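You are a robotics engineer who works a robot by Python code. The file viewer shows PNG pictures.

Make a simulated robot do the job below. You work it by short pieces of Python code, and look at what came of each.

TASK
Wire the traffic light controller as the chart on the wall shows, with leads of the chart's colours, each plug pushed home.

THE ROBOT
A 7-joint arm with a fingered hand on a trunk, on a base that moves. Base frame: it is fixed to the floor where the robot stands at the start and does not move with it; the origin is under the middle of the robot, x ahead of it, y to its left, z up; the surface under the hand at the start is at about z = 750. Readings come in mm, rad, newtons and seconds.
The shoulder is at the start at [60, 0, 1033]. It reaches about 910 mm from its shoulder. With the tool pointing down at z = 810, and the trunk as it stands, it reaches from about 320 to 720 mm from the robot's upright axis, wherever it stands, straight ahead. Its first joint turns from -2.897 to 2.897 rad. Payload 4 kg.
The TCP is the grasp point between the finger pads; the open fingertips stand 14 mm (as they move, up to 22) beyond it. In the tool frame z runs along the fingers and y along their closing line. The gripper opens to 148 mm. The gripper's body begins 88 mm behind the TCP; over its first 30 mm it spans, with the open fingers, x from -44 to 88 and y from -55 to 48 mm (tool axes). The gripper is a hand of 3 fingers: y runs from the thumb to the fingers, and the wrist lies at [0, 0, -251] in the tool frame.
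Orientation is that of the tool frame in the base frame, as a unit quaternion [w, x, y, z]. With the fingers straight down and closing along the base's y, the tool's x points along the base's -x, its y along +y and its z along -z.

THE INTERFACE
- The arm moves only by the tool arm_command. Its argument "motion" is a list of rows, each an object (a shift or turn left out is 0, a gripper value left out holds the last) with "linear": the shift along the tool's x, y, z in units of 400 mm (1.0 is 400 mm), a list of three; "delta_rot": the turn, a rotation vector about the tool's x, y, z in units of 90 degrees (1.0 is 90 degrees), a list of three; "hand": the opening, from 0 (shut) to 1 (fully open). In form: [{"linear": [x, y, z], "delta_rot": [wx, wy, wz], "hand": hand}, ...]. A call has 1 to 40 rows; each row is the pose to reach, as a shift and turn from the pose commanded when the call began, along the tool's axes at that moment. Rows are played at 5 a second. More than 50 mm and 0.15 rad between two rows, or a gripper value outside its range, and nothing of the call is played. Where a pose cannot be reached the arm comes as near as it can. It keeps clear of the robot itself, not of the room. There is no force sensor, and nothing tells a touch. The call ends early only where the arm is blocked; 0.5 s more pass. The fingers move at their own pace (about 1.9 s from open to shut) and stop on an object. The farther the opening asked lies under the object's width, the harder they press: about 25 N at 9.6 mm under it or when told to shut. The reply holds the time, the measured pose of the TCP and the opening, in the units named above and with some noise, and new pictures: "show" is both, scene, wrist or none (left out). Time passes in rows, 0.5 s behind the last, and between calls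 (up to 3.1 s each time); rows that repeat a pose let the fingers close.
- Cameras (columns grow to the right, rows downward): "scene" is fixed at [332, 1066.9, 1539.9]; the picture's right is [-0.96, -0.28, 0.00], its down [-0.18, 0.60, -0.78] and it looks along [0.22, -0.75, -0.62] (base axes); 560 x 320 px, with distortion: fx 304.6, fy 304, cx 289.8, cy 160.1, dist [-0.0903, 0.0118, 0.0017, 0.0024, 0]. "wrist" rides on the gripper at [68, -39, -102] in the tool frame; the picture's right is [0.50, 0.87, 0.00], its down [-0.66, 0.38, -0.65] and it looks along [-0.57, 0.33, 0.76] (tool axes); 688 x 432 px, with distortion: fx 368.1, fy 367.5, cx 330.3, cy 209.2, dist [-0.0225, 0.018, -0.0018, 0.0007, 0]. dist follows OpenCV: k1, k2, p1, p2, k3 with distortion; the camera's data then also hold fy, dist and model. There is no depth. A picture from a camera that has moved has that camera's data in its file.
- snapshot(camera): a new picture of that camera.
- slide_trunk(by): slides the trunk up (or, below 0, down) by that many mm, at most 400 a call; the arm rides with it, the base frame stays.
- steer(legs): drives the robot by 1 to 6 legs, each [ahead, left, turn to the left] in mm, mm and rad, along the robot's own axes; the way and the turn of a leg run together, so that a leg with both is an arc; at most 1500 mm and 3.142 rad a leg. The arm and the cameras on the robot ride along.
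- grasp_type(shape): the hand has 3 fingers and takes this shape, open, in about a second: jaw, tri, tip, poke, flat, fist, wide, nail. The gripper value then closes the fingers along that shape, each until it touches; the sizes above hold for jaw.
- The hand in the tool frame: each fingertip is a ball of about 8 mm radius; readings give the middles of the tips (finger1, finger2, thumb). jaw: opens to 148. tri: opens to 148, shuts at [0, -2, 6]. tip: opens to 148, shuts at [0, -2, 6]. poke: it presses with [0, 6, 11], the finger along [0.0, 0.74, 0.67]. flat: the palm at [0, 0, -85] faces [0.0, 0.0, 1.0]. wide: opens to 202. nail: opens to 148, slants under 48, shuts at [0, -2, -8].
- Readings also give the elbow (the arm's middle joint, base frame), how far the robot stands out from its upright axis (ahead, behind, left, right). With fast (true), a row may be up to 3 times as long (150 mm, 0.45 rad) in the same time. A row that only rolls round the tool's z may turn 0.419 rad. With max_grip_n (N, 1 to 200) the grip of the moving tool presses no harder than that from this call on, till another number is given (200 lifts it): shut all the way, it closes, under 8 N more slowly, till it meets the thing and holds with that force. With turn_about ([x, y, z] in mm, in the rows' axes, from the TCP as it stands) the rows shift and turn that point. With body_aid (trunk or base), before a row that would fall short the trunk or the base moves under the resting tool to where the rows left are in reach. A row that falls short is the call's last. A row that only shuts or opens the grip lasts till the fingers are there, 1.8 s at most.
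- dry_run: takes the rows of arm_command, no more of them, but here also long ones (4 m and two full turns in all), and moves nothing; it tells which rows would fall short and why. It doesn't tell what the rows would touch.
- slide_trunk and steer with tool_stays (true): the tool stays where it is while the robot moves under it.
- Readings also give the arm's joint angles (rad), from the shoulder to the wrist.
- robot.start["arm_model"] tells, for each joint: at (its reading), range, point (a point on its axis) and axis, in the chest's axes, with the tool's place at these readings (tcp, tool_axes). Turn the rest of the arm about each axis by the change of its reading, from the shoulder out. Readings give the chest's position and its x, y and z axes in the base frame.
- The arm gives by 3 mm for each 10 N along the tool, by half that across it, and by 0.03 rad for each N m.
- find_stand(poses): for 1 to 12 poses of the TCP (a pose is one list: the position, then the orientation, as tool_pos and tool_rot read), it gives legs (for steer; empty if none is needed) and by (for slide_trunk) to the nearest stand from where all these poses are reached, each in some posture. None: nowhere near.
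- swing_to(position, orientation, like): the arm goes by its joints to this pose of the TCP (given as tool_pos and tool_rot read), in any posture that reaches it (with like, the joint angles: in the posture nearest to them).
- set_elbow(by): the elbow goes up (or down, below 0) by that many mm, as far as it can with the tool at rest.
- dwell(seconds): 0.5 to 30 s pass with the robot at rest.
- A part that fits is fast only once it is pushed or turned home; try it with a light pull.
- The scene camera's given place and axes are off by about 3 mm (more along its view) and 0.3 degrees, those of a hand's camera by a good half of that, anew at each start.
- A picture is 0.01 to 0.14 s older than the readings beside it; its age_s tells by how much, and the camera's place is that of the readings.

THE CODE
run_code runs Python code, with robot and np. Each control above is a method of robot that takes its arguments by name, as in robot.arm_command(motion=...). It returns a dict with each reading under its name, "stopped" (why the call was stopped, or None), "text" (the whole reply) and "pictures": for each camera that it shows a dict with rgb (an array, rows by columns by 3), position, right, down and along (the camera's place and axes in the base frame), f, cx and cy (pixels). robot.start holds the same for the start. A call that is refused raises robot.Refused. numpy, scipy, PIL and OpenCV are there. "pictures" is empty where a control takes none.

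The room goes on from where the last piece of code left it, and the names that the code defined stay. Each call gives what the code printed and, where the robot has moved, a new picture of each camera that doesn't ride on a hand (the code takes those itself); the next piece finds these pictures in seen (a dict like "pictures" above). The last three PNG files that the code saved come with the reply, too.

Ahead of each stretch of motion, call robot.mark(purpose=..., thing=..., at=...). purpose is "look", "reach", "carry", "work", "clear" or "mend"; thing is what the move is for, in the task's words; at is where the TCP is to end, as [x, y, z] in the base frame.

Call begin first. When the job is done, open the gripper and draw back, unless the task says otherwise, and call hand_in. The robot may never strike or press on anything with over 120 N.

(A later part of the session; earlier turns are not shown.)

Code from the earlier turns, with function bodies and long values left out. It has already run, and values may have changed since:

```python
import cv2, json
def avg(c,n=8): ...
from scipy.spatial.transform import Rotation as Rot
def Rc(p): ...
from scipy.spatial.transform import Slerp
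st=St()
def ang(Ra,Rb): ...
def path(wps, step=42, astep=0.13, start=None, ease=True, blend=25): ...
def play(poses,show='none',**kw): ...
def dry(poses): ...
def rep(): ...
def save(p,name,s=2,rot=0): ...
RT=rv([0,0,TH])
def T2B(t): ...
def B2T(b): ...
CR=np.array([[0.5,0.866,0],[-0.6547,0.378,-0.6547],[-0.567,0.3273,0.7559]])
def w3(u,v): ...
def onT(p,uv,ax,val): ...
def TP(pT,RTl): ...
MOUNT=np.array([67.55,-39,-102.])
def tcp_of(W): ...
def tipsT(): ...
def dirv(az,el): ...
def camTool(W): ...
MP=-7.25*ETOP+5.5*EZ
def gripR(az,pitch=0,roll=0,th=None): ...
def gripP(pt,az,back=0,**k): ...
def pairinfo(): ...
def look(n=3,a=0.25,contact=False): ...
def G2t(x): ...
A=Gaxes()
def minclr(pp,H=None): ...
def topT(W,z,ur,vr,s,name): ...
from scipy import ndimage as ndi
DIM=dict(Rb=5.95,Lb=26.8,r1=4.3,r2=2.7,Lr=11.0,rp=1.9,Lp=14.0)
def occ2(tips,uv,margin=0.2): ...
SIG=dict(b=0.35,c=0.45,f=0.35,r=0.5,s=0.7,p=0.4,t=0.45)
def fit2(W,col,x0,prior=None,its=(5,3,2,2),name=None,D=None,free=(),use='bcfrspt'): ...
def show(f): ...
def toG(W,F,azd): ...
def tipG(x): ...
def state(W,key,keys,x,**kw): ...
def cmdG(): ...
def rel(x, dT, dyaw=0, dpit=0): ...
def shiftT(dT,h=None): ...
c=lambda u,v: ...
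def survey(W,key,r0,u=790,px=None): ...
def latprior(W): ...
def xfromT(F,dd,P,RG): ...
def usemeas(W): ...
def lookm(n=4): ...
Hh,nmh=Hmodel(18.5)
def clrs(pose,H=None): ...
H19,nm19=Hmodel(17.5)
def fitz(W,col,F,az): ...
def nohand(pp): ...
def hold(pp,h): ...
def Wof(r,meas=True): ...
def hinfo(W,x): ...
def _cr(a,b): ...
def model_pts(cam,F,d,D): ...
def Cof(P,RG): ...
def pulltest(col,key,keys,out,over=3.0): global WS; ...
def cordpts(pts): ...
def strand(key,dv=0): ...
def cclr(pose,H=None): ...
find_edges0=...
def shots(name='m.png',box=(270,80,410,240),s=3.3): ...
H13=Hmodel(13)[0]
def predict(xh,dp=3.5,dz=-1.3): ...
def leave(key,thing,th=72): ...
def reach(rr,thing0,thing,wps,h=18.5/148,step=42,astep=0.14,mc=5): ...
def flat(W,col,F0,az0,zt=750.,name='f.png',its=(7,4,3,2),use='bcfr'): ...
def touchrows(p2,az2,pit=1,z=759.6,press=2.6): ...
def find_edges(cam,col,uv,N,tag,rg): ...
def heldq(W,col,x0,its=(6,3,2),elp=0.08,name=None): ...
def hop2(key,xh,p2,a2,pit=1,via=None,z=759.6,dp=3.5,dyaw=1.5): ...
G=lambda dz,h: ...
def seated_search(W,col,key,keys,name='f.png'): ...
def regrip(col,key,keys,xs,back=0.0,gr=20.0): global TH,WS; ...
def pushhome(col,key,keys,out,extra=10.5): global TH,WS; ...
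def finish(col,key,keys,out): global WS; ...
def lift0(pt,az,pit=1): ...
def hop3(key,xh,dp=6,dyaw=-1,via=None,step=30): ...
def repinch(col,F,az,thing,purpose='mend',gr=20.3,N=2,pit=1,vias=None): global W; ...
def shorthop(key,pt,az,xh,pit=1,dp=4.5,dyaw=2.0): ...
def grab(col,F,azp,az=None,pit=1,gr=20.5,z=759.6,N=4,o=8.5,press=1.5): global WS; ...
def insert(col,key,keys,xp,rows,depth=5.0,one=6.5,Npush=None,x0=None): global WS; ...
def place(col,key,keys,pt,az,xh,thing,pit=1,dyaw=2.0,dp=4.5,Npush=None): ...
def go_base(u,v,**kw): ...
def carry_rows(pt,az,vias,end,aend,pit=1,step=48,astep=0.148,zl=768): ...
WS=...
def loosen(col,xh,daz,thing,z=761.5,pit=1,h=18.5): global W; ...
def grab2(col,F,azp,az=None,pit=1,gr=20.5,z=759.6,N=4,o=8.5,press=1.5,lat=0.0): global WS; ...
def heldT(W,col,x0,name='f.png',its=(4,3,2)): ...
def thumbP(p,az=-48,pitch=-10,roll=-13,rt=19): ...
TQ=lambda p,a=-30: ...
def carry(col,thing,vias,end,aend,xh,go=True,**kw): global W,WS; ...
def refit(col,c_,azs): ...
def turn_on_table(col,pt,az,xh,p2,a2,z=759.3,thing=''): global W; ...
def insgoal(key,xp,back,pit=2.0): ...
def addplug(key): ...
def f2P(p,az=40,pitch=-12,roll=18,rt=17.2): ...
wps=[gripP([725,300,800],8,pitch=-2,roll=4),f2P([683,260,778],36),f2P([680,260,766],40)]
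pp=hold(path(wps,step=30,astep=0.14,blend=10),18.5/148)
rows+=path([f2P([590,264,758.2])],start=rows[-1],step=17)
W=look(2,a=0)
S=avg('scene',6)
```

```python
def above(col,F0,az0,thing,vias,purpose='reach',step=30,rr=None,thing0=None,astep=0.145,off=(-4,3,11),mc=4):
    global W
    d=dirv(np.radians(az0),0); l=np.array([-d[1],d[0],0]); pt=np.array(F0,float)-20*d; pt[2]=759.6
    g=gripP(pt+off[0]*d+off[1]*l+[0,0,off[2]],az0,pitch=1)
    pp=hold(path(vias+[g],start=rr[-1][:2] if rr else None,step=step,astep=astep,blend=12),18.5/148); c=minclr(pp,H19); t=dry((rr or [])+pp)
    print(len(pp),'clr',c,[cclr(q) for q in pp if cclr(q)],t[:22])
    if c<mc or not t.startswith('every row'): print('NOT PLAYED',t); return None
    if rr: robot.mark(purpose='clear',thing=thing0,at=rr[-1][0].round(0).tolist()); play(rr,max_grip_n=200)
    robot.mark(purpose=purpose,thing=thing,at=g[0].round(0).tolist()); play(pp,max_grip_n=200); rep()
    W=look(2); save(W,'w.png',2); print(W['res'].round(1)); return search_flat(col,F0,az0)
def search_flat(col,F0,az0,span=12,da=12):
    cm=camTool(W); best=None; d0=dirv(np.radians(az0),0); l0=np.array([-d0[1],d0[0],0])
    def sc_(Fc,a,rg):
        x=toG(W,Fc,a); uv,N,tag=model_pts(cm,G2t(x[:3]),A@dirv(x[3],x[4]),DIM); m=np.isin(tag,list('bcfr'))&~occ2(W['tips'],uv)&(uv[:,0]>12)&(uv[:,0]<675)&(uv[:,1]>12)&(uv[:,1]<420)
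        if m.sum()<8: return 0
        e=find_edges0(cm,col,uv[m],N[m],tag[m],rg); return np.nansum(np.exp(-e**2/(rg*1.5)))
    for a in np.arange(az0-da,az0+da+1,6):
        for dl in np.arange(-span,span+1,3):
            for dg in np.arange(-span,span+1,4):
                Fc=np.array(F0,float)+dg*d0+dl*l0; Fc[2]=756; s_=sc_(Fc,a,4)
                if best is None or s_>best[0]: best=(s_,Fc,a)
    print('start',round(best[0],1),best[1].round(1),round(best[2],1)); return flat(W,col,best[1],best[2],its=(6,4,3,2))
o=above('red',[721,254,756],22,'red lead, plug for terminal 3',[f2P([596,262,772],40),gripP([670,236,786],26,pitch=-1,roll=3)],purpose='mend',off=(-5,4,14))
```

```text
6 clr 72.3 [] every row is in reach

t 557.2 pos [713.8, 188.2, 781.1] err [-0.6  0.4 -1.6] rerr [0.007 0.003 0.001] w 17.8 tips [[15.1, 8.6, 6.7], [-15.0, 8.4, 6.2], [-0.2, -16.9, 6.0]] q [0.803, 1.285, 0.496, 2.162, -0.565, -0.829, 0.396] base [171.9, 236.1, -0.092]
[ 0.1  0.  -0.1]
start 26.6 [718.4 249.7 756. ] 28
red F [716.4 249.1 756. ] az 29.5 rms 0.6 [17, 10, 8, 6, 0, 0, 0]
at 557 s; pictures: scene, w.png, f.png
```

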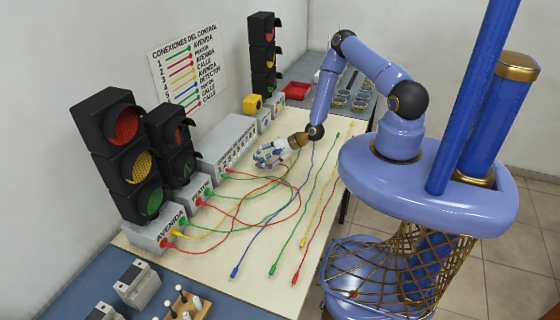

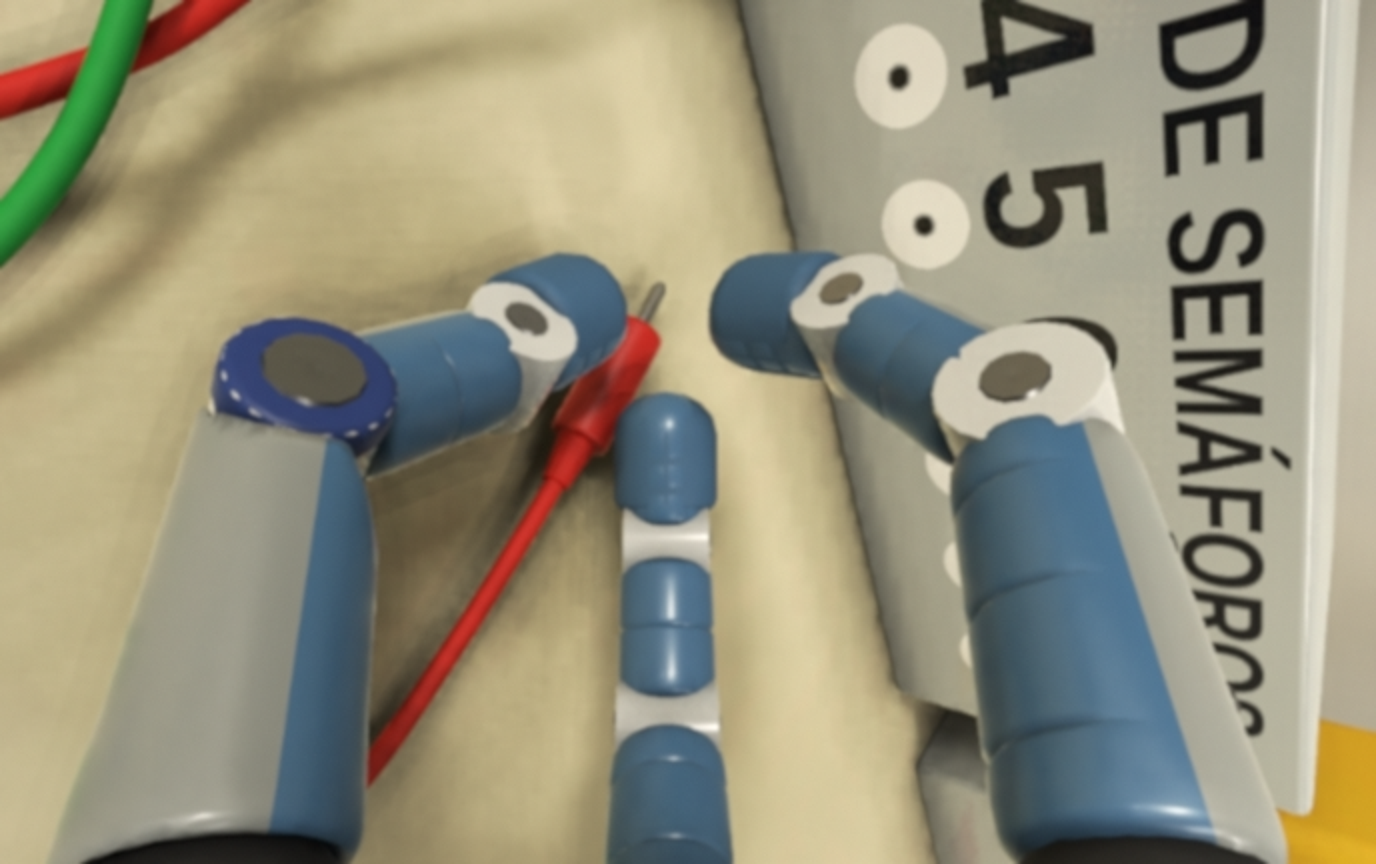

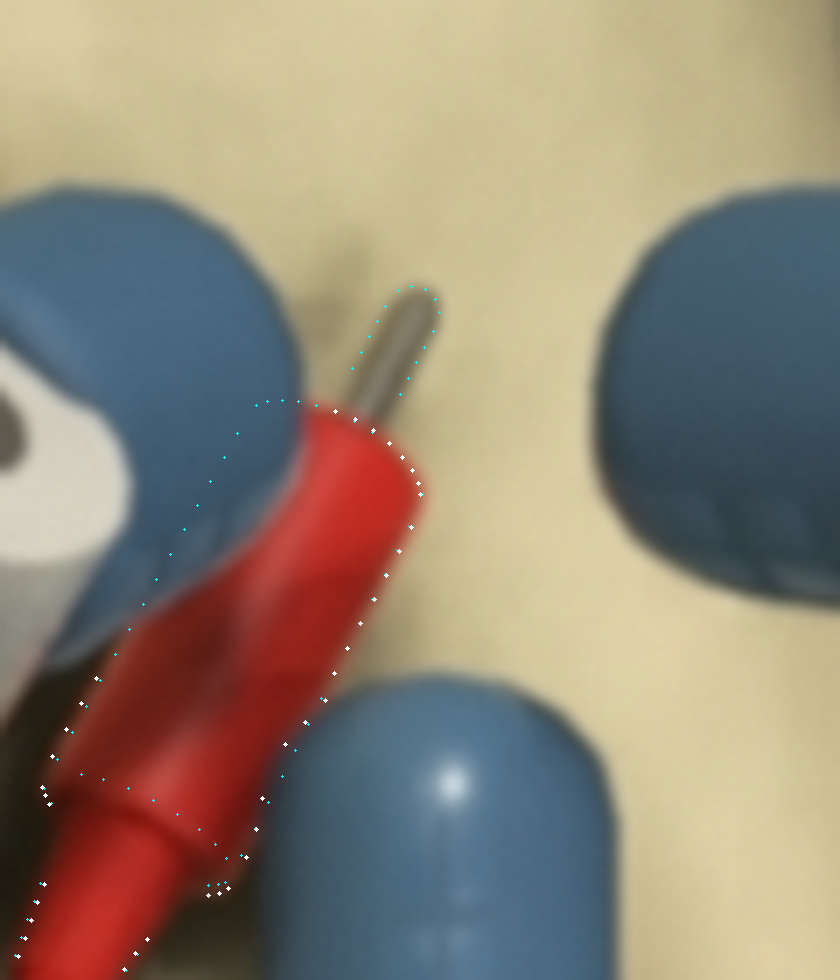

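```python
F,az,ok=o
def shorthop(key,pt,az,xh,pit=1,dp=4.5,dyaw=2.0):
    xp=predict(xh,dp=dp,dz=-0.6); xp[1]+=xp[0]*np.radians(dyaw); xp[3]+=np.radians(dyaw)
    goal=insgoal(key,xp,7.0,pit=1.0); d=dirv(np.radians(az),0)
    far=np.linalg.norm(B2T(goal[0]+goal[1]@MP)-pt)>60
    ga=insgoal(key,xp,14 if far else 11,pit=1.0)
    rows=[gripP(pt+[0,0,0.8],az,pitch=pit),gripP(pt+[0,0,5]+(1.5 if far else -0.7)*d,az,pitch=pit)]
    rows=nohand(rows+path([ga],start=rows[-1],step=22 if far else 12,astep=0.14,ease=False)+[goal])
    tipu=[float((B2T(q[0]+q[1]@MP)+RT.T@q[1]@A@tipG(xh))[0]) for q in rows]
    for i,u in enumerate(tipu[2:-1],2):
        if u>784: rows[i]=(rows[i][0]+T2B(np.array([784-u,0,0])),rows[i][1],None)
    print(len(rows),'clr',minclr(rows,H13),'max tip u',round(max(tipu),1),dry(rows)[:22])
    return rows,xp,goal
pt,xh,ok=grab('red',F,az,gr=20.5,N=4); save(WS[0],'w.png',2); print(ok)
```

```text
down 558.3 w 17.8 sep 29.3 top [14.8, 0.1, 19.7] f2 [-0.3, -14.8, -1.7] th [-0.4, 14.5, -1.4]
shut 559.6 w 11.2 sep 24.1 top [7.1, 0.0, 13.2] f2 [1.2, -12.9, 1.3] th [1.2, 11.2, 0.3] [0.4 0.2 0.6]
F [20.99 -0.5  -2.46] az,el [ 1.9 -1.1] [] sd [0.37 0.28 0.41] [0.4 0.5] rms 0.26 [6, 10, 7, 3, 0, 10, 5] {'b': -0.07, 'c': -0.06, 'f': -0.02, 'r': -0.23, 'p': 0.05, 't': 0.12}
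   axis at pair [ 1.2 -1.2 -2.1] h 2.9
True
at 560 s; pictures: scene, f.png, w.png
```

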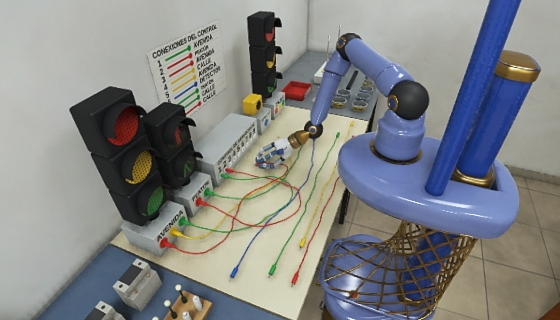

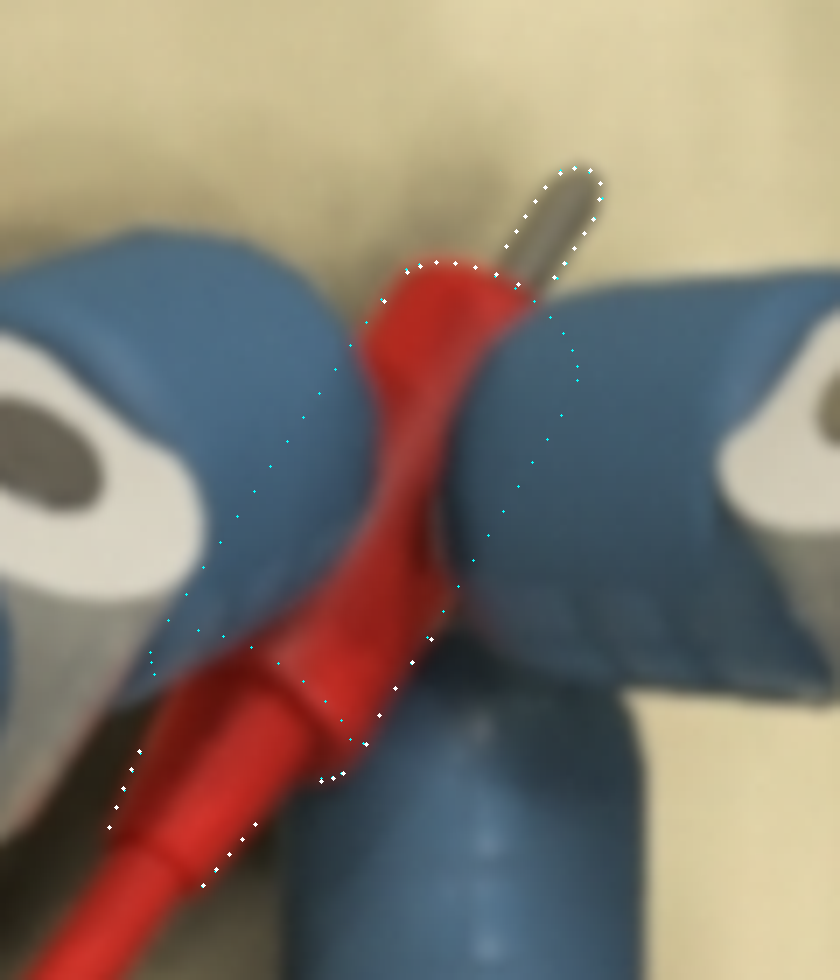

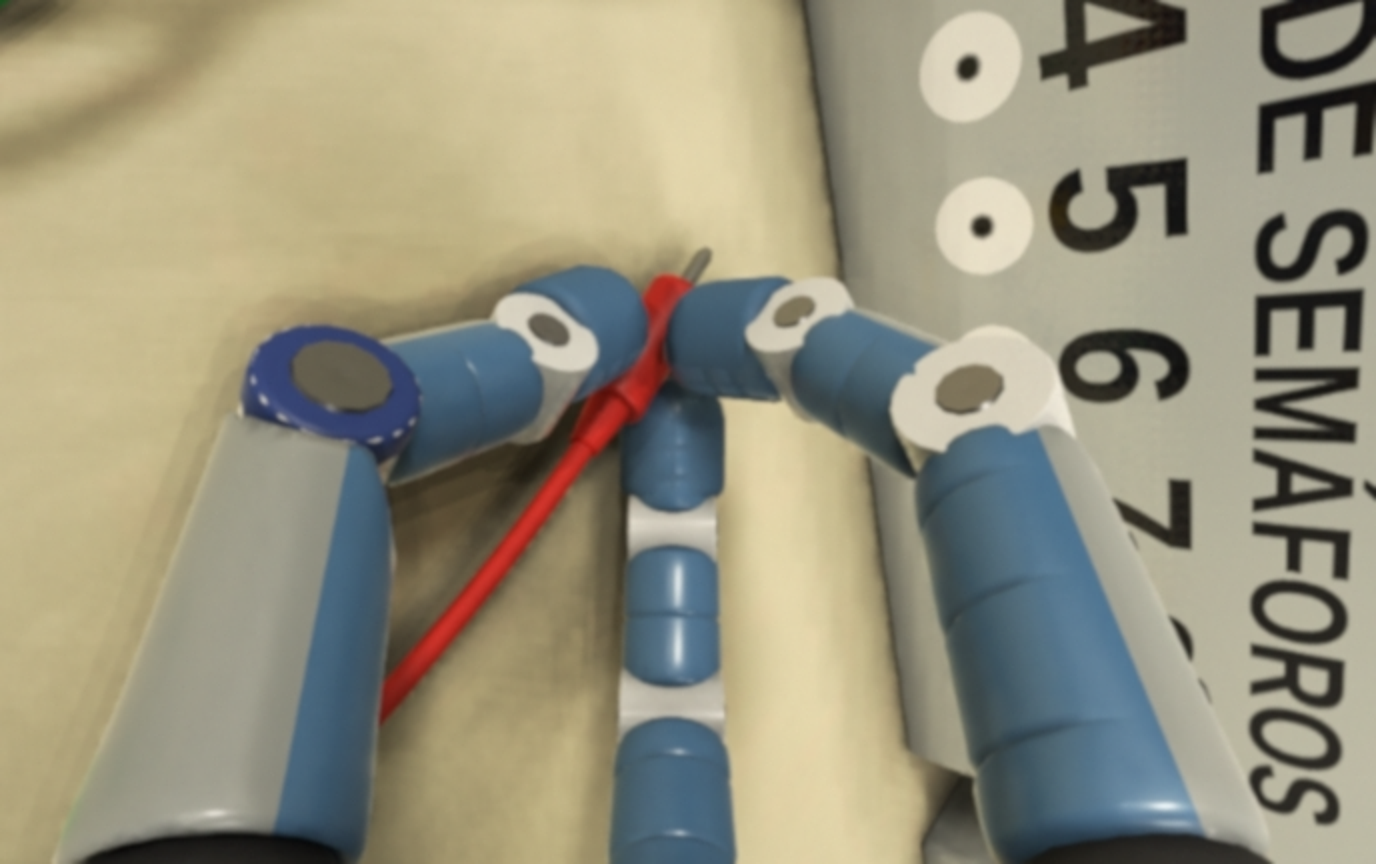

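```python
out=place('red',3,[3],pt,az,xh,'red lead, plug to terminal 3',pit=1,dyaw=4,dp=6.5)
```

```text
8 clr 11.4 max tip u 782.8 every row is in reach

561.7 w 12.0 sep 23.7 top [6.0, 0.1, 13.1] f2 [0.3, -12.1, 1.5] th [0.1, 11.6, 0.8]
F [21.76 -0.74 -4.18] az,el [3.2 0.5] [] sd [0.34 0.27 0.43] [1.  1.5] rms 0.62 [6, 10, 8, 3, 0, 6, 0] {'b': 0.12, 'c': 0.2, 'f': -0.01, 'r': -0.55, 'p': 1.14}
   axis at pair [ 0.2 -1.9 -4.4] h 5.5
holes [3] rings {3: 36} shift [-0.51  0.29 -0.32] rot [ 0.6 -2.1 -1.2] [] rms 0.48
tip rel socket [-7.44 -0.52 -4.23] plug yaw,pitch [ 1.  -3.7]
drift [0.1 0.2]
564.0 w 7.9 sep 20.9 top [11.6, -0.2, 15.8] f2 [0.7, -10.4, 1.8] th [1.7, 10.5, 0.0]
start 1.2 (13, 15, 6)
holes [] rings {3: 21} shift [-0.12  0.29 -0.71] rot [ 0.9 -0.2 -0. ] [] rms 0.26
F [17.52 -0.02 -6.63] az,el [ 1.4 12.8] [] sd [5.82 1.17 2.46] [5.6 9.2] rms 0.0 [0, 1, 0, 0, 0, 0, 0] {'c': 0.0}
GAP 12.40 yaw,pitch [-0.8  8.4] pair mid - axis [ 0.   0.5 11.2] pair rel socket [-28.1   0.8   6.9]
lag [-0.17  1.32 -0.17]
at 564 s; pictures: scene, m.png, w.png, f.png
```

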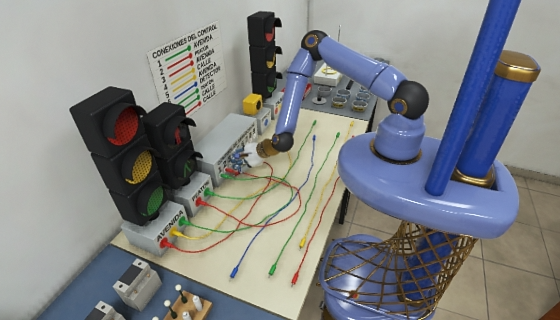

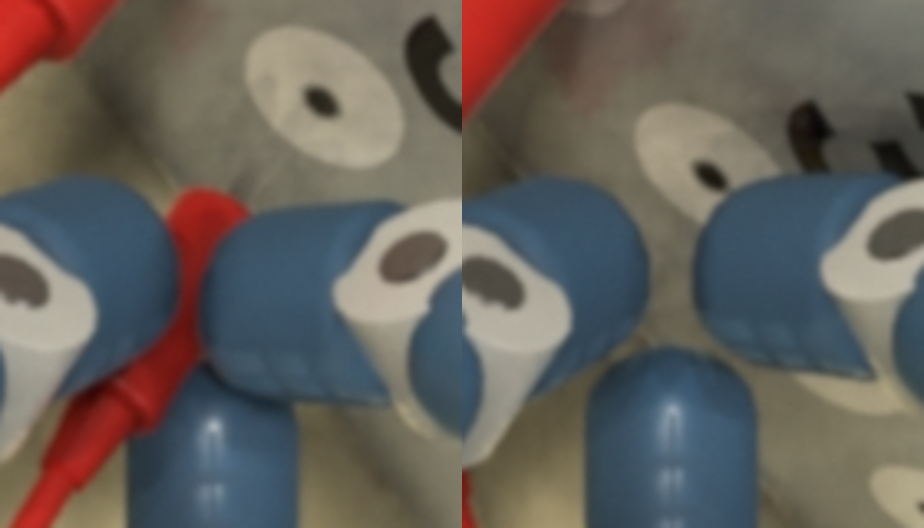

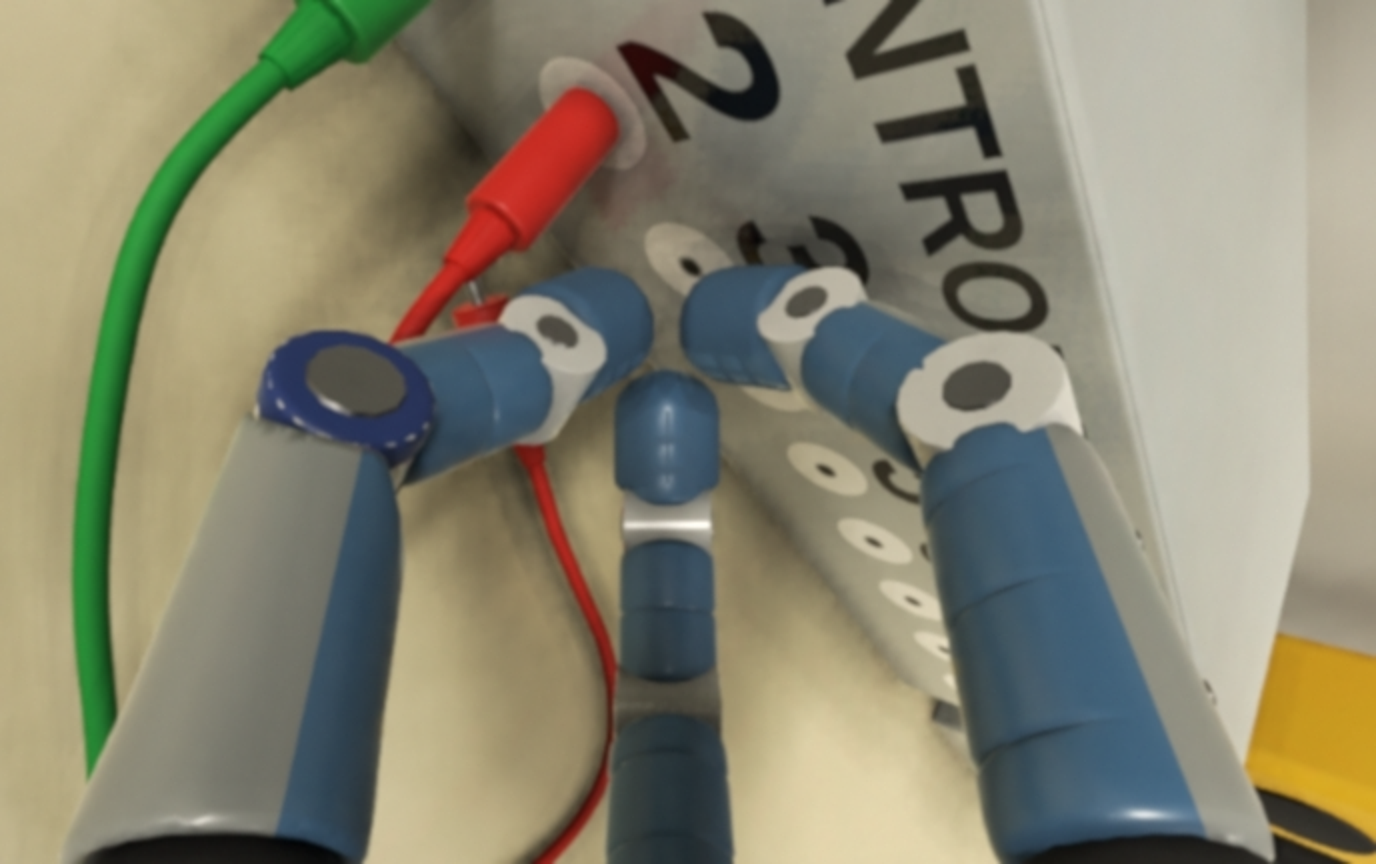

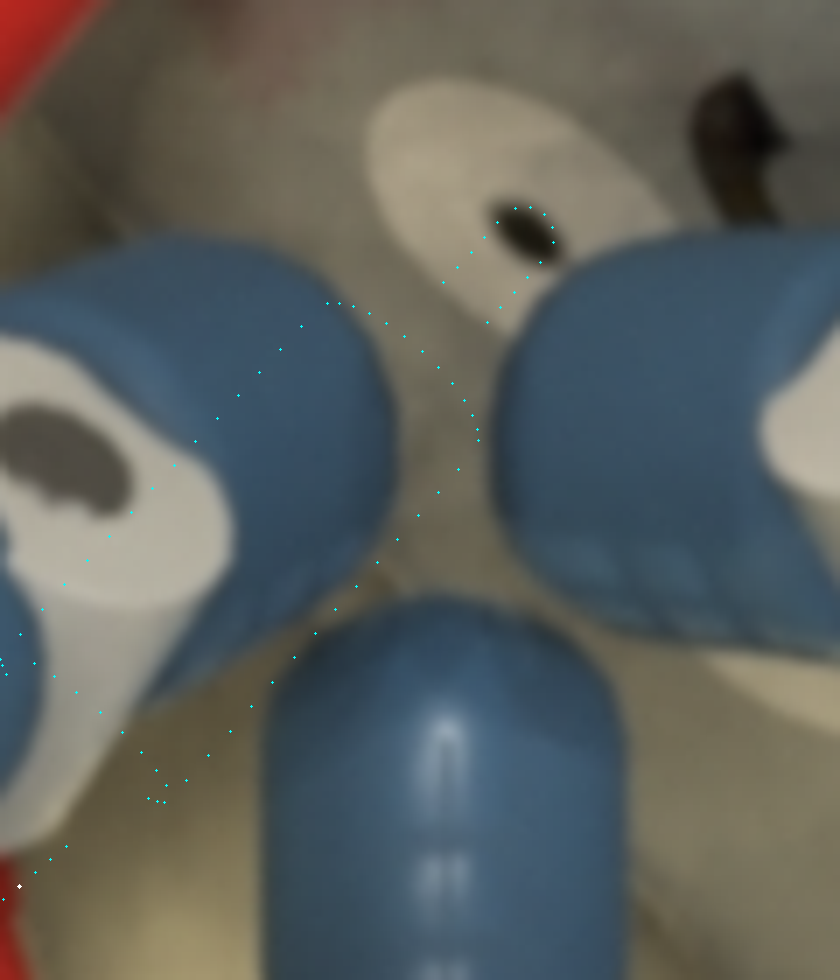

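```python
W=look(3); print(onT(W,[w3(470,285),w3(482,312),w3(533,465)],2,756).round(1).tolist())
print(onT(W,[w3(*p) for p in [(555,530),(600,630),(610,740),(590,810),(545,858)]],2,752)[:,:2].round(0).tolist())
```

```text
[[764.6, 335.8, 756.0], [762.5, 330.1, 756.0], [746.1, 297.4, 756.0]]
[[739.0, 279.0], [727.0, 248.0], [706.0, 223.0], [689.0, 216.0], [674.0, 221.0]]
at 564 s; pictures: none, as the robot has not moved
```

```python
import time
W0=WS[0]
t=time.time(); x_,ok=heldq(W0,'red',np.array([21.5,0.5,-1.5,0.1,0.09]),its=(7,3,2),elp=0.12); t1=time.time(); e=state(W0,3,[3],x_); t2=time.time(); print(t1-t,t2-t1)
t=time.time(); _=ndi.gaussian_filter(W0['rgb'].astype(float),(0.45,0.45,0)); print(time.time()-t)
import cProfile,pstats,io
pr=cProfile.Profile(); pr.enable(); heldq(W0,'red',np.array([21.5,0.5,-1.5,0.1,0.09]),its=(7,3,2),elp=0.12); state(W0,3,[3],x_); pr.disable(); s=io.StringIO(); pstats.Stats(pr,stream=s).sort_stats('cumtime').print_stats(18); print(s.getvalue()[:3500])
print(SIG)
```

```text
F [21.77 -0.75 -4.2 ] az,el [3.1 0.4] [] sd [0.34 0.28 0.43] [1.  1.5] rms 0.62 [6, 10, 8, 3, 0, 6, 0] {'b': 0.11, 'c': 0.21, 'f': -0.01, 'r': -0.56, 'p': 1.14}
holes [3] rings {3: 36} shift [-0.51  0.29 -0.32] rot [ 0.6 -2.1 -1.2] [] rms 0.48
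tip rel socket [-7.43 -0.54 -4.27] plug yaw,pitch [ 1.  -3.8]
0.2695498466491699 0.175750732421875
0.04497575759887695
F [21.77 -0.75 -4.2 ] az,el [3.1 0.4] [] sd [0.34 0.28 0.43] [1.  1.5] rms 0.62 [6, 10, 8, 3, 0, 6, 0] {'b': 0.11, 'c': 0.21, 'f': -0.01, 'r': -0.56, 'p': 1.14}
holes [3] rings {3: 36} shift [-0.51  0.29 -0.32] rot [ 0.6 -2.1 -1.2] [] rms 0.48
tip rel socket [-7.43 -0.54 -4.27] plug yaw,pitch [ 1.  -3.8]
         110188 function calls (110125 primitive calls) in 0.557 seconds

   Ordered by: cumulative time
   List reduced from 397 to 18 due to restriction <18>

   ncalls  tottime  percall  cumtime  percall filename:lineno(function)
        1    0.000    0.000    0.369    0.369 code246:5(heldq)
        1    0.001    0.001    0.368    0.368 code153:54(fit2)
        1    0.000    0.000    0.188    0.188 code157:5(state)
        1    0.000    0.000    0.188    0.188 <string>:1(locate)
      148    0.006    0.000    0.171    0.001 code153:62(<lambda>)
      151    0.003    0.000    0.147    0.001 code153:56(mk)



{'b': 0.35, 'c': 0.45, 'f': 0.35, 'r': 0.5, 's': 0.7, 'p': 0.4, 't': 0.45}
at 564 s; pictures: none, as the robot has not moved
```

```python
import scipy.optimize, types
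LS0=scipy.optimize.least_squares
def lsq_fast(fun,x0,loss='linear',x_scale=None,**k):
    x0=np.array(x0,float); r0=fun(x0); J=np.empty((len(r0),len(x0)))
    for i in range(len(x0)):
        x=x0.copy(); x[i]+=1e-5; J[:,i]=(fun(x)-r0)/1e-5
    d=np.zeros(len(x0)); w=np.ones(len(r0))
    for it in range(12):
        Jw=J*w[:,None]; d=-np.linalg.solve(J.T@Jw+1e-9*np.eye(len(x0)),Jw.T@r0)
        if loss=='linear': break
        w=1/np.sqrt(1+(r0+J@d)**2)
    return types.SimpleNamespace(x=x0+d,fun=r0+J@d,jac=J*np.sqrt(w)[:,None],cost=0.)
def Wof(r,meas=True):
    W=dict(r['pictures']['wrist']); W['rgb']=cv2.GaussianBlur(W['rgb'].astype(np.float32),(3,3),0.45); W['tips']=r['fingertips']; W['cmd']=(st.p.copy(),st.R.copy()); W['meas']=(st.mp.copy(),st.mR.copy())
    pc,Rm=tcp_of(W); u,s,vt=np.linalg.svd(Rm+st.mR); Rm=u@vt; p=(pc+st.mp)/2
    W['raw']=(W['position'].copy(),Rc(W)); W['position']=p+Rm@MOUNT; W['right'],W['down'],W['along']=CR@Rm.T; W['tcp']=(p,Rm); W['res']=B2T(p-st.p)
    return W
least_squares=lsq_fast
W1=dict(W0); W1['rgb']=W0['rgb'].astype(np.float32)
for Wx in (W0,W1):
    t=time.time(); x_,ok=heldq(Wx,'red',np.array([21.5,0.5,-1.5,0.1,0.09]),its=(7,3,2),elp=0.12); t1=time.time(); e=state(Wx,3,[3],x_); t2=time.time(); print(t1-t,t2-t1)
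least_squares=LS0
def qhop(key,pt,az,xh,pit,dp,dyaw,z0):
    xp=predict(xh,dp=dp,dz=-0.6); xp[1]+=xp[0]*np.radians(dyaw); xp[3]+=np.radians(dyaw)
    goal=insgoal(key,xp,6.0,pit=1.0); P1=B2T(goal[0]+goal[1]@MP); P0=np.array([pt[0],pt[1],z0]); R0=gripP(P0,az,pitch=pit)[1]
    sl=Slerp([0,1],Rot.from_matrix(np.array([R0,goal[1]]))); rows=[]
    n=np.linalg.norm((P1-P0)[:2])
    fr=[(0.02,0.09,0.05),(0.33,0.42,0.4),(0.76,0.82,0.8),(0.96,0.98,0.97),(1,1,1)] if n<45 else [(0.02,0.09,0.04),(0.2,0.33,0.28),(0.55,0.62,0.6),(0.86,0.88,0.86),(0.98,0.99,0.98),(1,1,1)]
    for fxy,fz,fa in fr:
        R=sl(fa).as_matrix(); P=P0+(P1-P0)*[fxy,fxy,fz]; tip=P+RT.T@R@A@tipG(xh)
        if tip[0]>784.2: P[0]-=tip[0]-784.2
        rows.append((T2B(P)-R@MP,R,None))
    print(len(rows),'clr',minclr(rows,H13),'turn',round(float(np.degrees(ang(R0,goal[1]))),1),dry(rows)[:22])
    return rows,xp,goal
def insert(col,key,keys,xp,rows,depth=5.0,one=6.5,Npush=None,x0=None):
    global WS,least_squares; WS=[]; xh=xp
    r=play(rows,show='wrist',fast=True); least_squares=lsq_fast
    try:
        for it in range(3):
            W=Wof(r); WS.append(W); print(r['time_s'],pairinfo())
            if r.get('stopped'): return xh,None
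            xh,ok=heldq(W,col,xh,its=(7,3,2) if it==0 else (3.4,2),elp=0.12 if it==0 else 0.06); hinfo(W,xh)
            if not ok: print('NO PLUG FIT'); return xh,None
            e,an,P,RG=state(W,key,keys,xh)
            dr=np.clip(np.degrees(xh[3:5]-x0[3:5])*[0.08,0.12]+[0,0.35*min(0,(xh[2]-xh[0]*xh[4])-(x0[2]-x0[0]*x0[4]))],-1.3,1.3) if x0 is not None else np.zeros(2)
            c=np.array([0,-e[1]-dr[0],-e[2]-dr[1]]); n=np.linalg.norm(c); print('drift',dr.round(1))
            if n>13: print('far off'); return xh,None
            if n<=one or it==2: break
            q=rel(xh,np.array([min(-4.5,e[0]+2),0,0])-e,0,0); r=play(nohand(path([q],step=8,ease=False)),show='wrist')
    finally: least_squares=LS0
    us=[min(-3.2,e[0]+3)]+([-2.0] if n>2.5 else [])+[1.2,depth]
    kw={} if Npush is None else dict(max_grip_n=Npush)
    r=play([shiftT(c+[u-e[0],0,0]) for u in us],show='wrist',**kw); W=Wof(r); WS.append(W); print(r['time_s'],pairinfo())
    return xh,W
def place(col,key,keys,pt,az,xh,thing,pit=1,dyaw=2.0,dp=3.5,Npush=None):
    rows,xp,goal=qhop(key,pt,az,xh,pit,dp,dyaw,cmdG()[0][2])
    robot.mark(purpose='carry',thing=thing,at=goal[0].round(0).tolist())
    xh,W=insert(col,key,keys,xp,rows,depth=5,x0=xh,Npush=Npush); shots(); save(WS[-1],'w.png',2)
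    if W is None: return None
    out=seated_search(W,col,key,keys); print('lag',(out[3]-cmdG()[0]).round(2)); return out
```

```text
F [21.83 -0.8  -4.41] az,el [ 2.9 -0.1] [] sd [0.3  0.24 0.36] [0.9 1.3] rms 0.66 [6, 10, 8, 3, 0, 7, 0] {'b': 0.14, 'c': 0.16, 'f': -0.0, 'r': -0.65, 'p': 1.22}
holes [3] rings {3: 36} shift [-0.5   0.28 -0.32] rot [ 0.6 -2.1 -1.2] [] rms 0.48
tip rel socket [-7.4  -0.64 -4.61] plug yaw,pitch [ 0.8 -4.3]
0.11570429801940918 0.08495020866394043
F [21.83 -0.8  -4.41] az,el [ 2.9 -0.1] [] sd [0.3  0.24 0.36] [0.9 1.3] rms 0.66 [6, 10, 8, 3, 0, 7, 0] {'b': 0.14, 'c': 0.16, 'f': -0.0, 'r': -0.65, 'p': 1.22}
holes [3] rings {3: 36} shift [-0.5   0.28 -0.32] rot [ 0.6 -2.1 -1.2] [] rms 0.48
tip rel socket [-7.4  -0.64 -4.61] plug yaw,pitch [ 0.8 -4.3]
0.12503743171691895 0.04735064506530762
at 564 s; pictures: none, as the robot has not moved
```

```python
lp_=latprior(W0); x0=np.array([21.5,0.5,-1.5,0.1,0.09])
for use,nm_ in (('bcfr','f.png'),('bcfrpt','f2.png')):
    f=fit2(W0,'red',x0,prior=lambda y:[lp_(y)[0]*0.7,(y[1]-(y[0]-0.5)*np.tan(y[3])+1.8)/0.5,(y[4]-x0[4])/0.12],use=use,name=nm_,its=(7,3,2)); show(f); hinfo(W0,f['x']); state(W0,3,[3],f['x'])
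```

```text
F [21.7  -0.66 -3.93] az,el [3.6 1.4] [] sd [0.34 0.27 0.44] [1.1 1.6] rms 0.26 [6, 10, 8, 3, 0, 0, 0] {'b': 0.14, 'c': 0.25, 'f': -0.0, 'r': -0.41}
   axis at pair [ 0.2 -2.  -4.4] h 5.6
holes [3] rings {3: 36} shift [-0.51  0.29 -0.32] rot [ 0.6 -2.1 -1.2] [] rms 0.48
tip rel socket [-7.48 -0.34 -3.77] plug yaw,pitch [ 1.4 -2.9]
F [21.77 -0.75 -4.2 ] az,el [3.1 0.4] [] sd [0.34 0.28 0.43] [1.  1.5] rms 0.62 [6, 10, 8, 3, 0, 6, 0] {'b': 0.11, 'c': 0.21, 'f': -0.01, 'r': -0.56, 'p': 1.14}
   axis at pair [ 0.2 -1.9 -4.4] h 5.5
holes [3] rings {3: 36} shift [-0.51  0.29 -0.32] rot [ 0.6 -2.1 -1.2] [] rms 0.48
tip rel socket [-7.43 -0.54 -4.27] plug yaw,pitch [ 1.  -3.8]
at 564 s; pictures: f.png, f2.png
```

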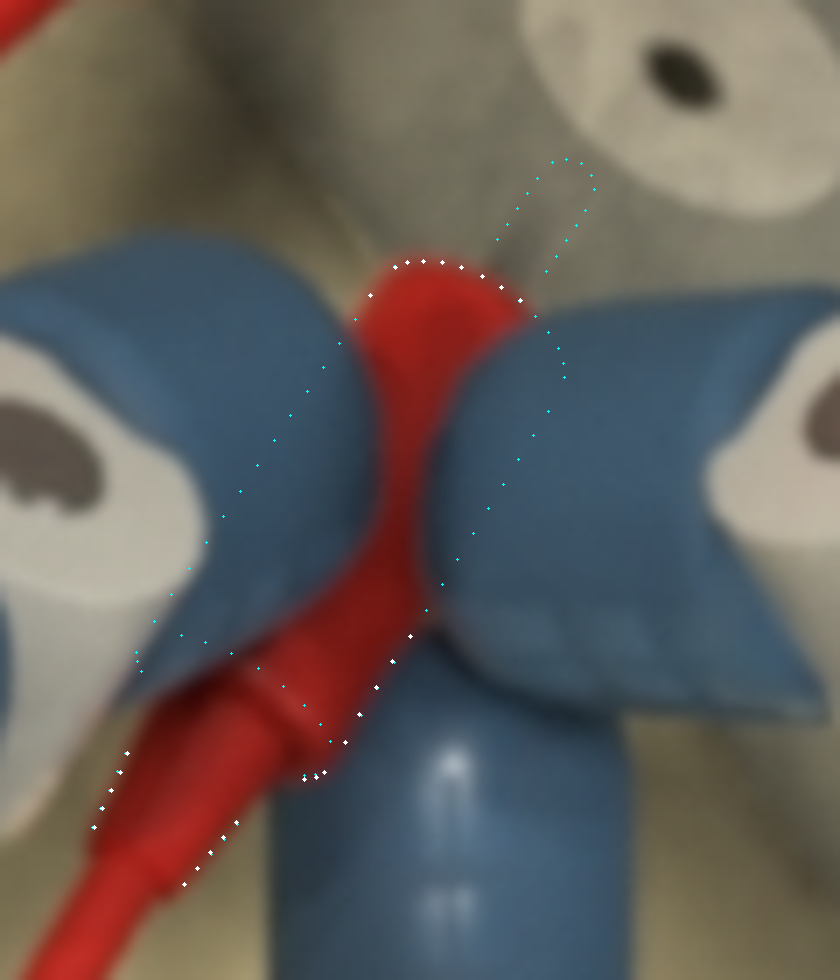

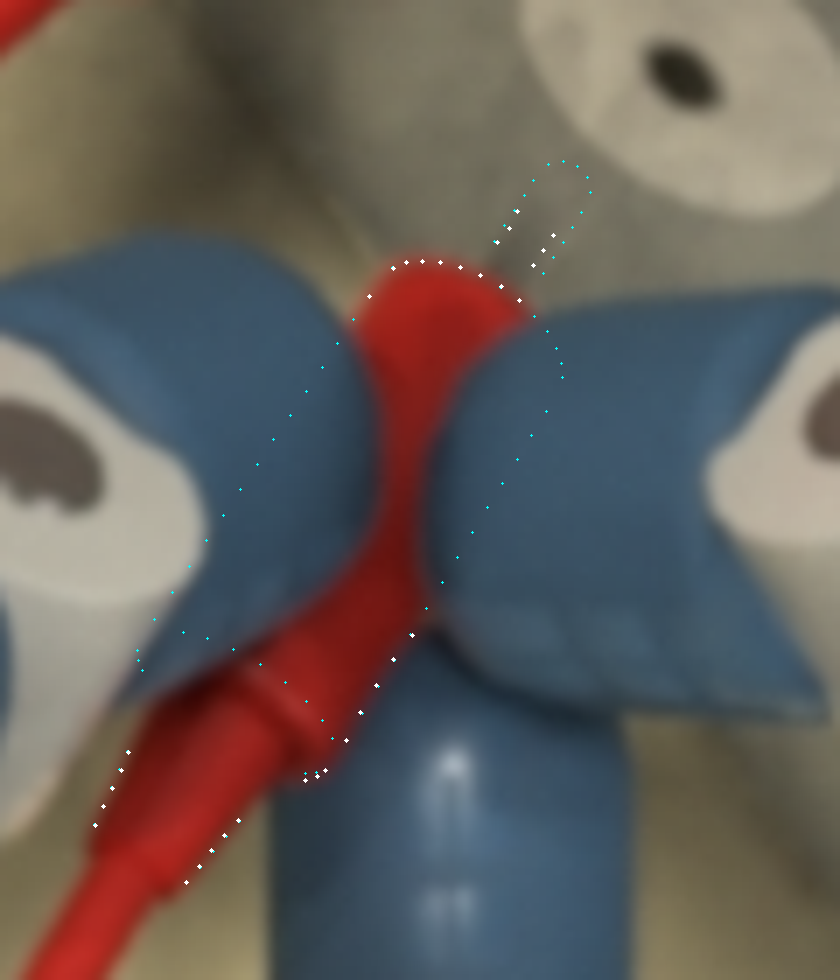

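```python
USE='bcfr'
def heldq(W,col,x0,its=(6,3,2),elp=0.08,name=None):
    lp=latprior(W); x0=np.array(x0,float)
    f=fit2(W,col,x0,prior=lambda y:[lp(y)[0]*0.7,(y[1]-(y[0]-0.5)*np.tan(y[3])+1.8)/0.5,(y[4]-x0[4])/elp],use=USE,name=name,its=its); show(f); n=f['n']
    return f['x'][:5],(n['b']+n['c']+n['f']+n['r']>=12 and f['rms']<0.9)
o=above('red',[760,325,756],63,'red lead, plug for terminal 3',[gripP([748,308,791],14,pitch=0),gripP([746,303,782],45,pitch=0)],purpose='mend',off=(-4,2,11),step=14)
```

```text
10 clr 7.0 [{2: (5.0, 'th')}, {2: (7.6, 'th')}, {2: (10.1, 'th')}] every row is in reach

t 566.4 pos [772.6, 239.3, 779.6] err [ 2.4  0.3 -0.1] rerr [0.002 0.001 0.002] w 18.5 tips [[15.1, 9.0, 5.5], [-14.9, 8.9, 5.6], [-0.1, -16.8, 6.2]] q [1.14, 1.953, 1.302, 1.593, -1.089, 0.6, -0.061] base [171.9, 236.1, -0.092]
[1.4 0.5 1. ]
start 35.0 [763.6 332.1 756. ] 63
red F [763.2 331.8 756. ] az 64.0 rms 0.33 [17, 5, 13, 3, 0, 0, 0]
at 566 s; pictures: scene, w.png, f.png
```

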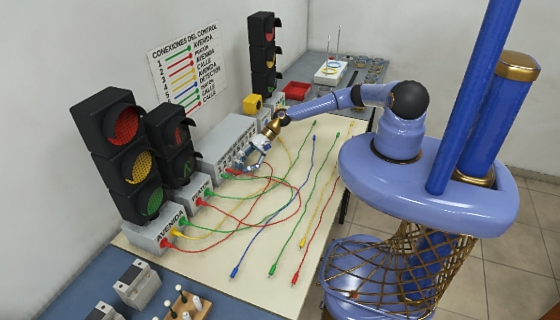

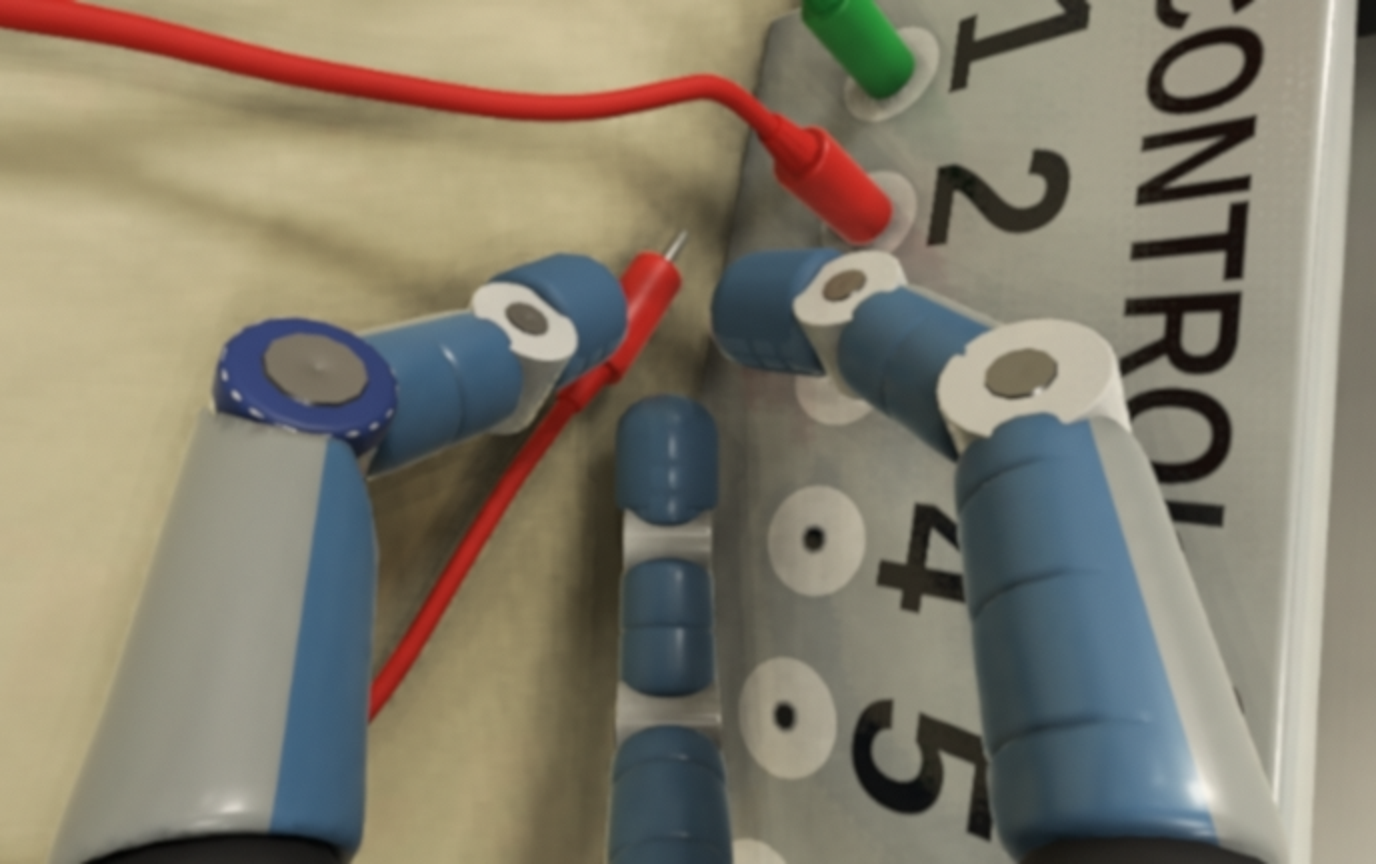

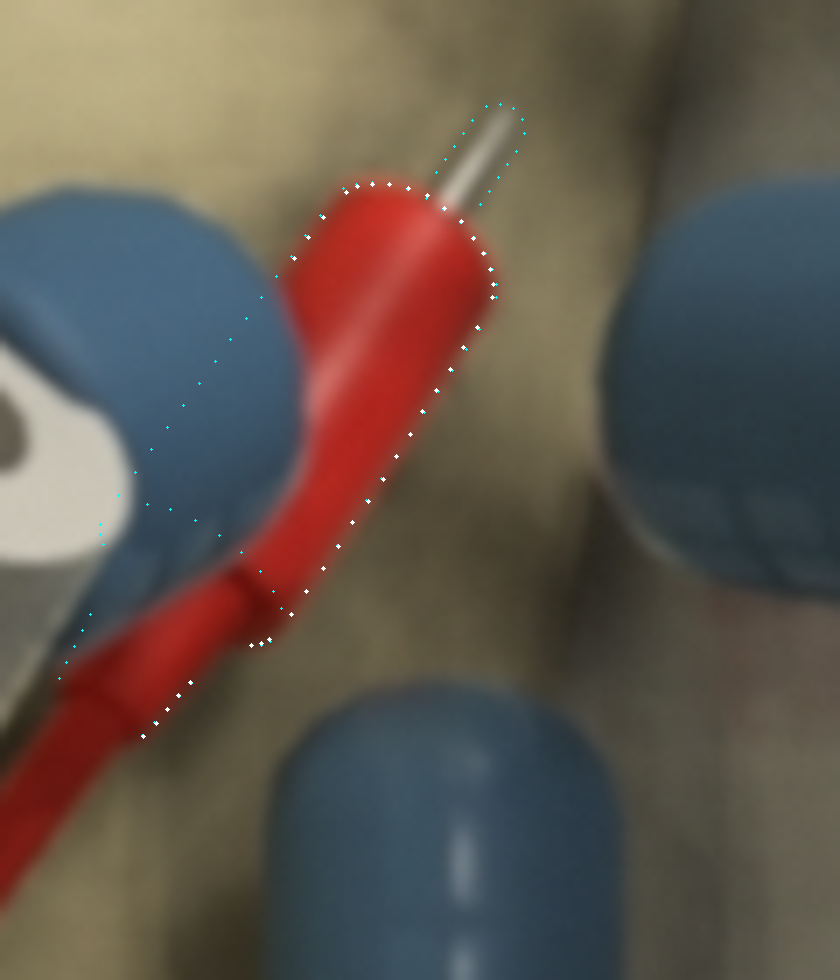

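```python
F,az,ok=o; print('elbow',B2T(st.r['elbow']).round(0))
def grab3(col,F,azp,az=None,pit=-2,gr=20.5,N=3,o=8.5,zt=757.4,lat=0.0):
    global WS
    az=azp if az is None else az
    d=dirv(np.radians(azp),0); pt=np.array(F,float)-gr*d+lat*np.array([-d[1],d[0],0]); pt[2]=zt; G=lambda dz,b=0:gripP(pt+[0,0,dz]-b*d,az,pitch=pit)
    z0=cmdG()[0][2]
    rows=path([G(13,1.5),G(7,0.3)],step=14,astep=0.12,ease=False,blend=3) if z0>zt+16 else (path([G(7,0.3)],step=12,astep=0.12,ease=False) if z0>zt+8 else [])
    rows=nohand(rows+path([G(3.0)],start=rows[-1][:2] if rows else None,step=8,astep=0.12,ease=False))+[G(1.2)+(None,),G(0.5)+(15/148,),G(0.3)+(15/148,)]
    play(rows,max_grip_n=N); print('down',st.r['time_s'],pairinfo(),B2T(st.mp-st.p).round(1))
    r=play([G(0.1)+(o/148,),G(0)+(o/148,),G(0)+(o/148,)],show='wrist'); W=Wof(r); WS=[W]; print('shut',r['time_s'],pairinfo(),W['res'].round(1))
    xh,ok=heldq(W,col,toG(W,np.r_[pt[:2],756]+gr*d,azp),name='f.png',elp=0.02,its=(8,4,2)); hinfo(W,xh); save(W,'w.png',2); return pt,az,xh
USE='bcfrpt'
pt,az,xh=grab3('red',F,az,az=az+1)
```

```text
elbow [ 370.  -17. 1008.]
down 568.1 w 17.8 sep 24.0 top [10.2, 0.5, 18.5] f2 [0.1, -12.9, 1.5] th [0.1, 11.0, 0.1] [-1.4 -0.9 -0.2]
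shut 568.9 w 18.0 sep 24.1 top [9.9, -0.9, 18.1] f2 [0.1, -12.9, 1.5] th [-0.6, 11.2, 1.5] [-1.6 -1.1  0.5]
F [21.98 -1.94 -0.88] az,el [-0.2  1.8] [] sd [0.29 0.24 0.33] [0.6 0.9] rms 0.41 [11, 10, 7, 3, 0, 10, 0] {'b': 0.09, 'c': 0.08, 'f': 0.03, 'r': -0.24, 'p': -0.61}
   axis at pair [-0.2 -1.9 -1.6] h 3.0
at 569 s; pictures: scene, f.png, w.png
```

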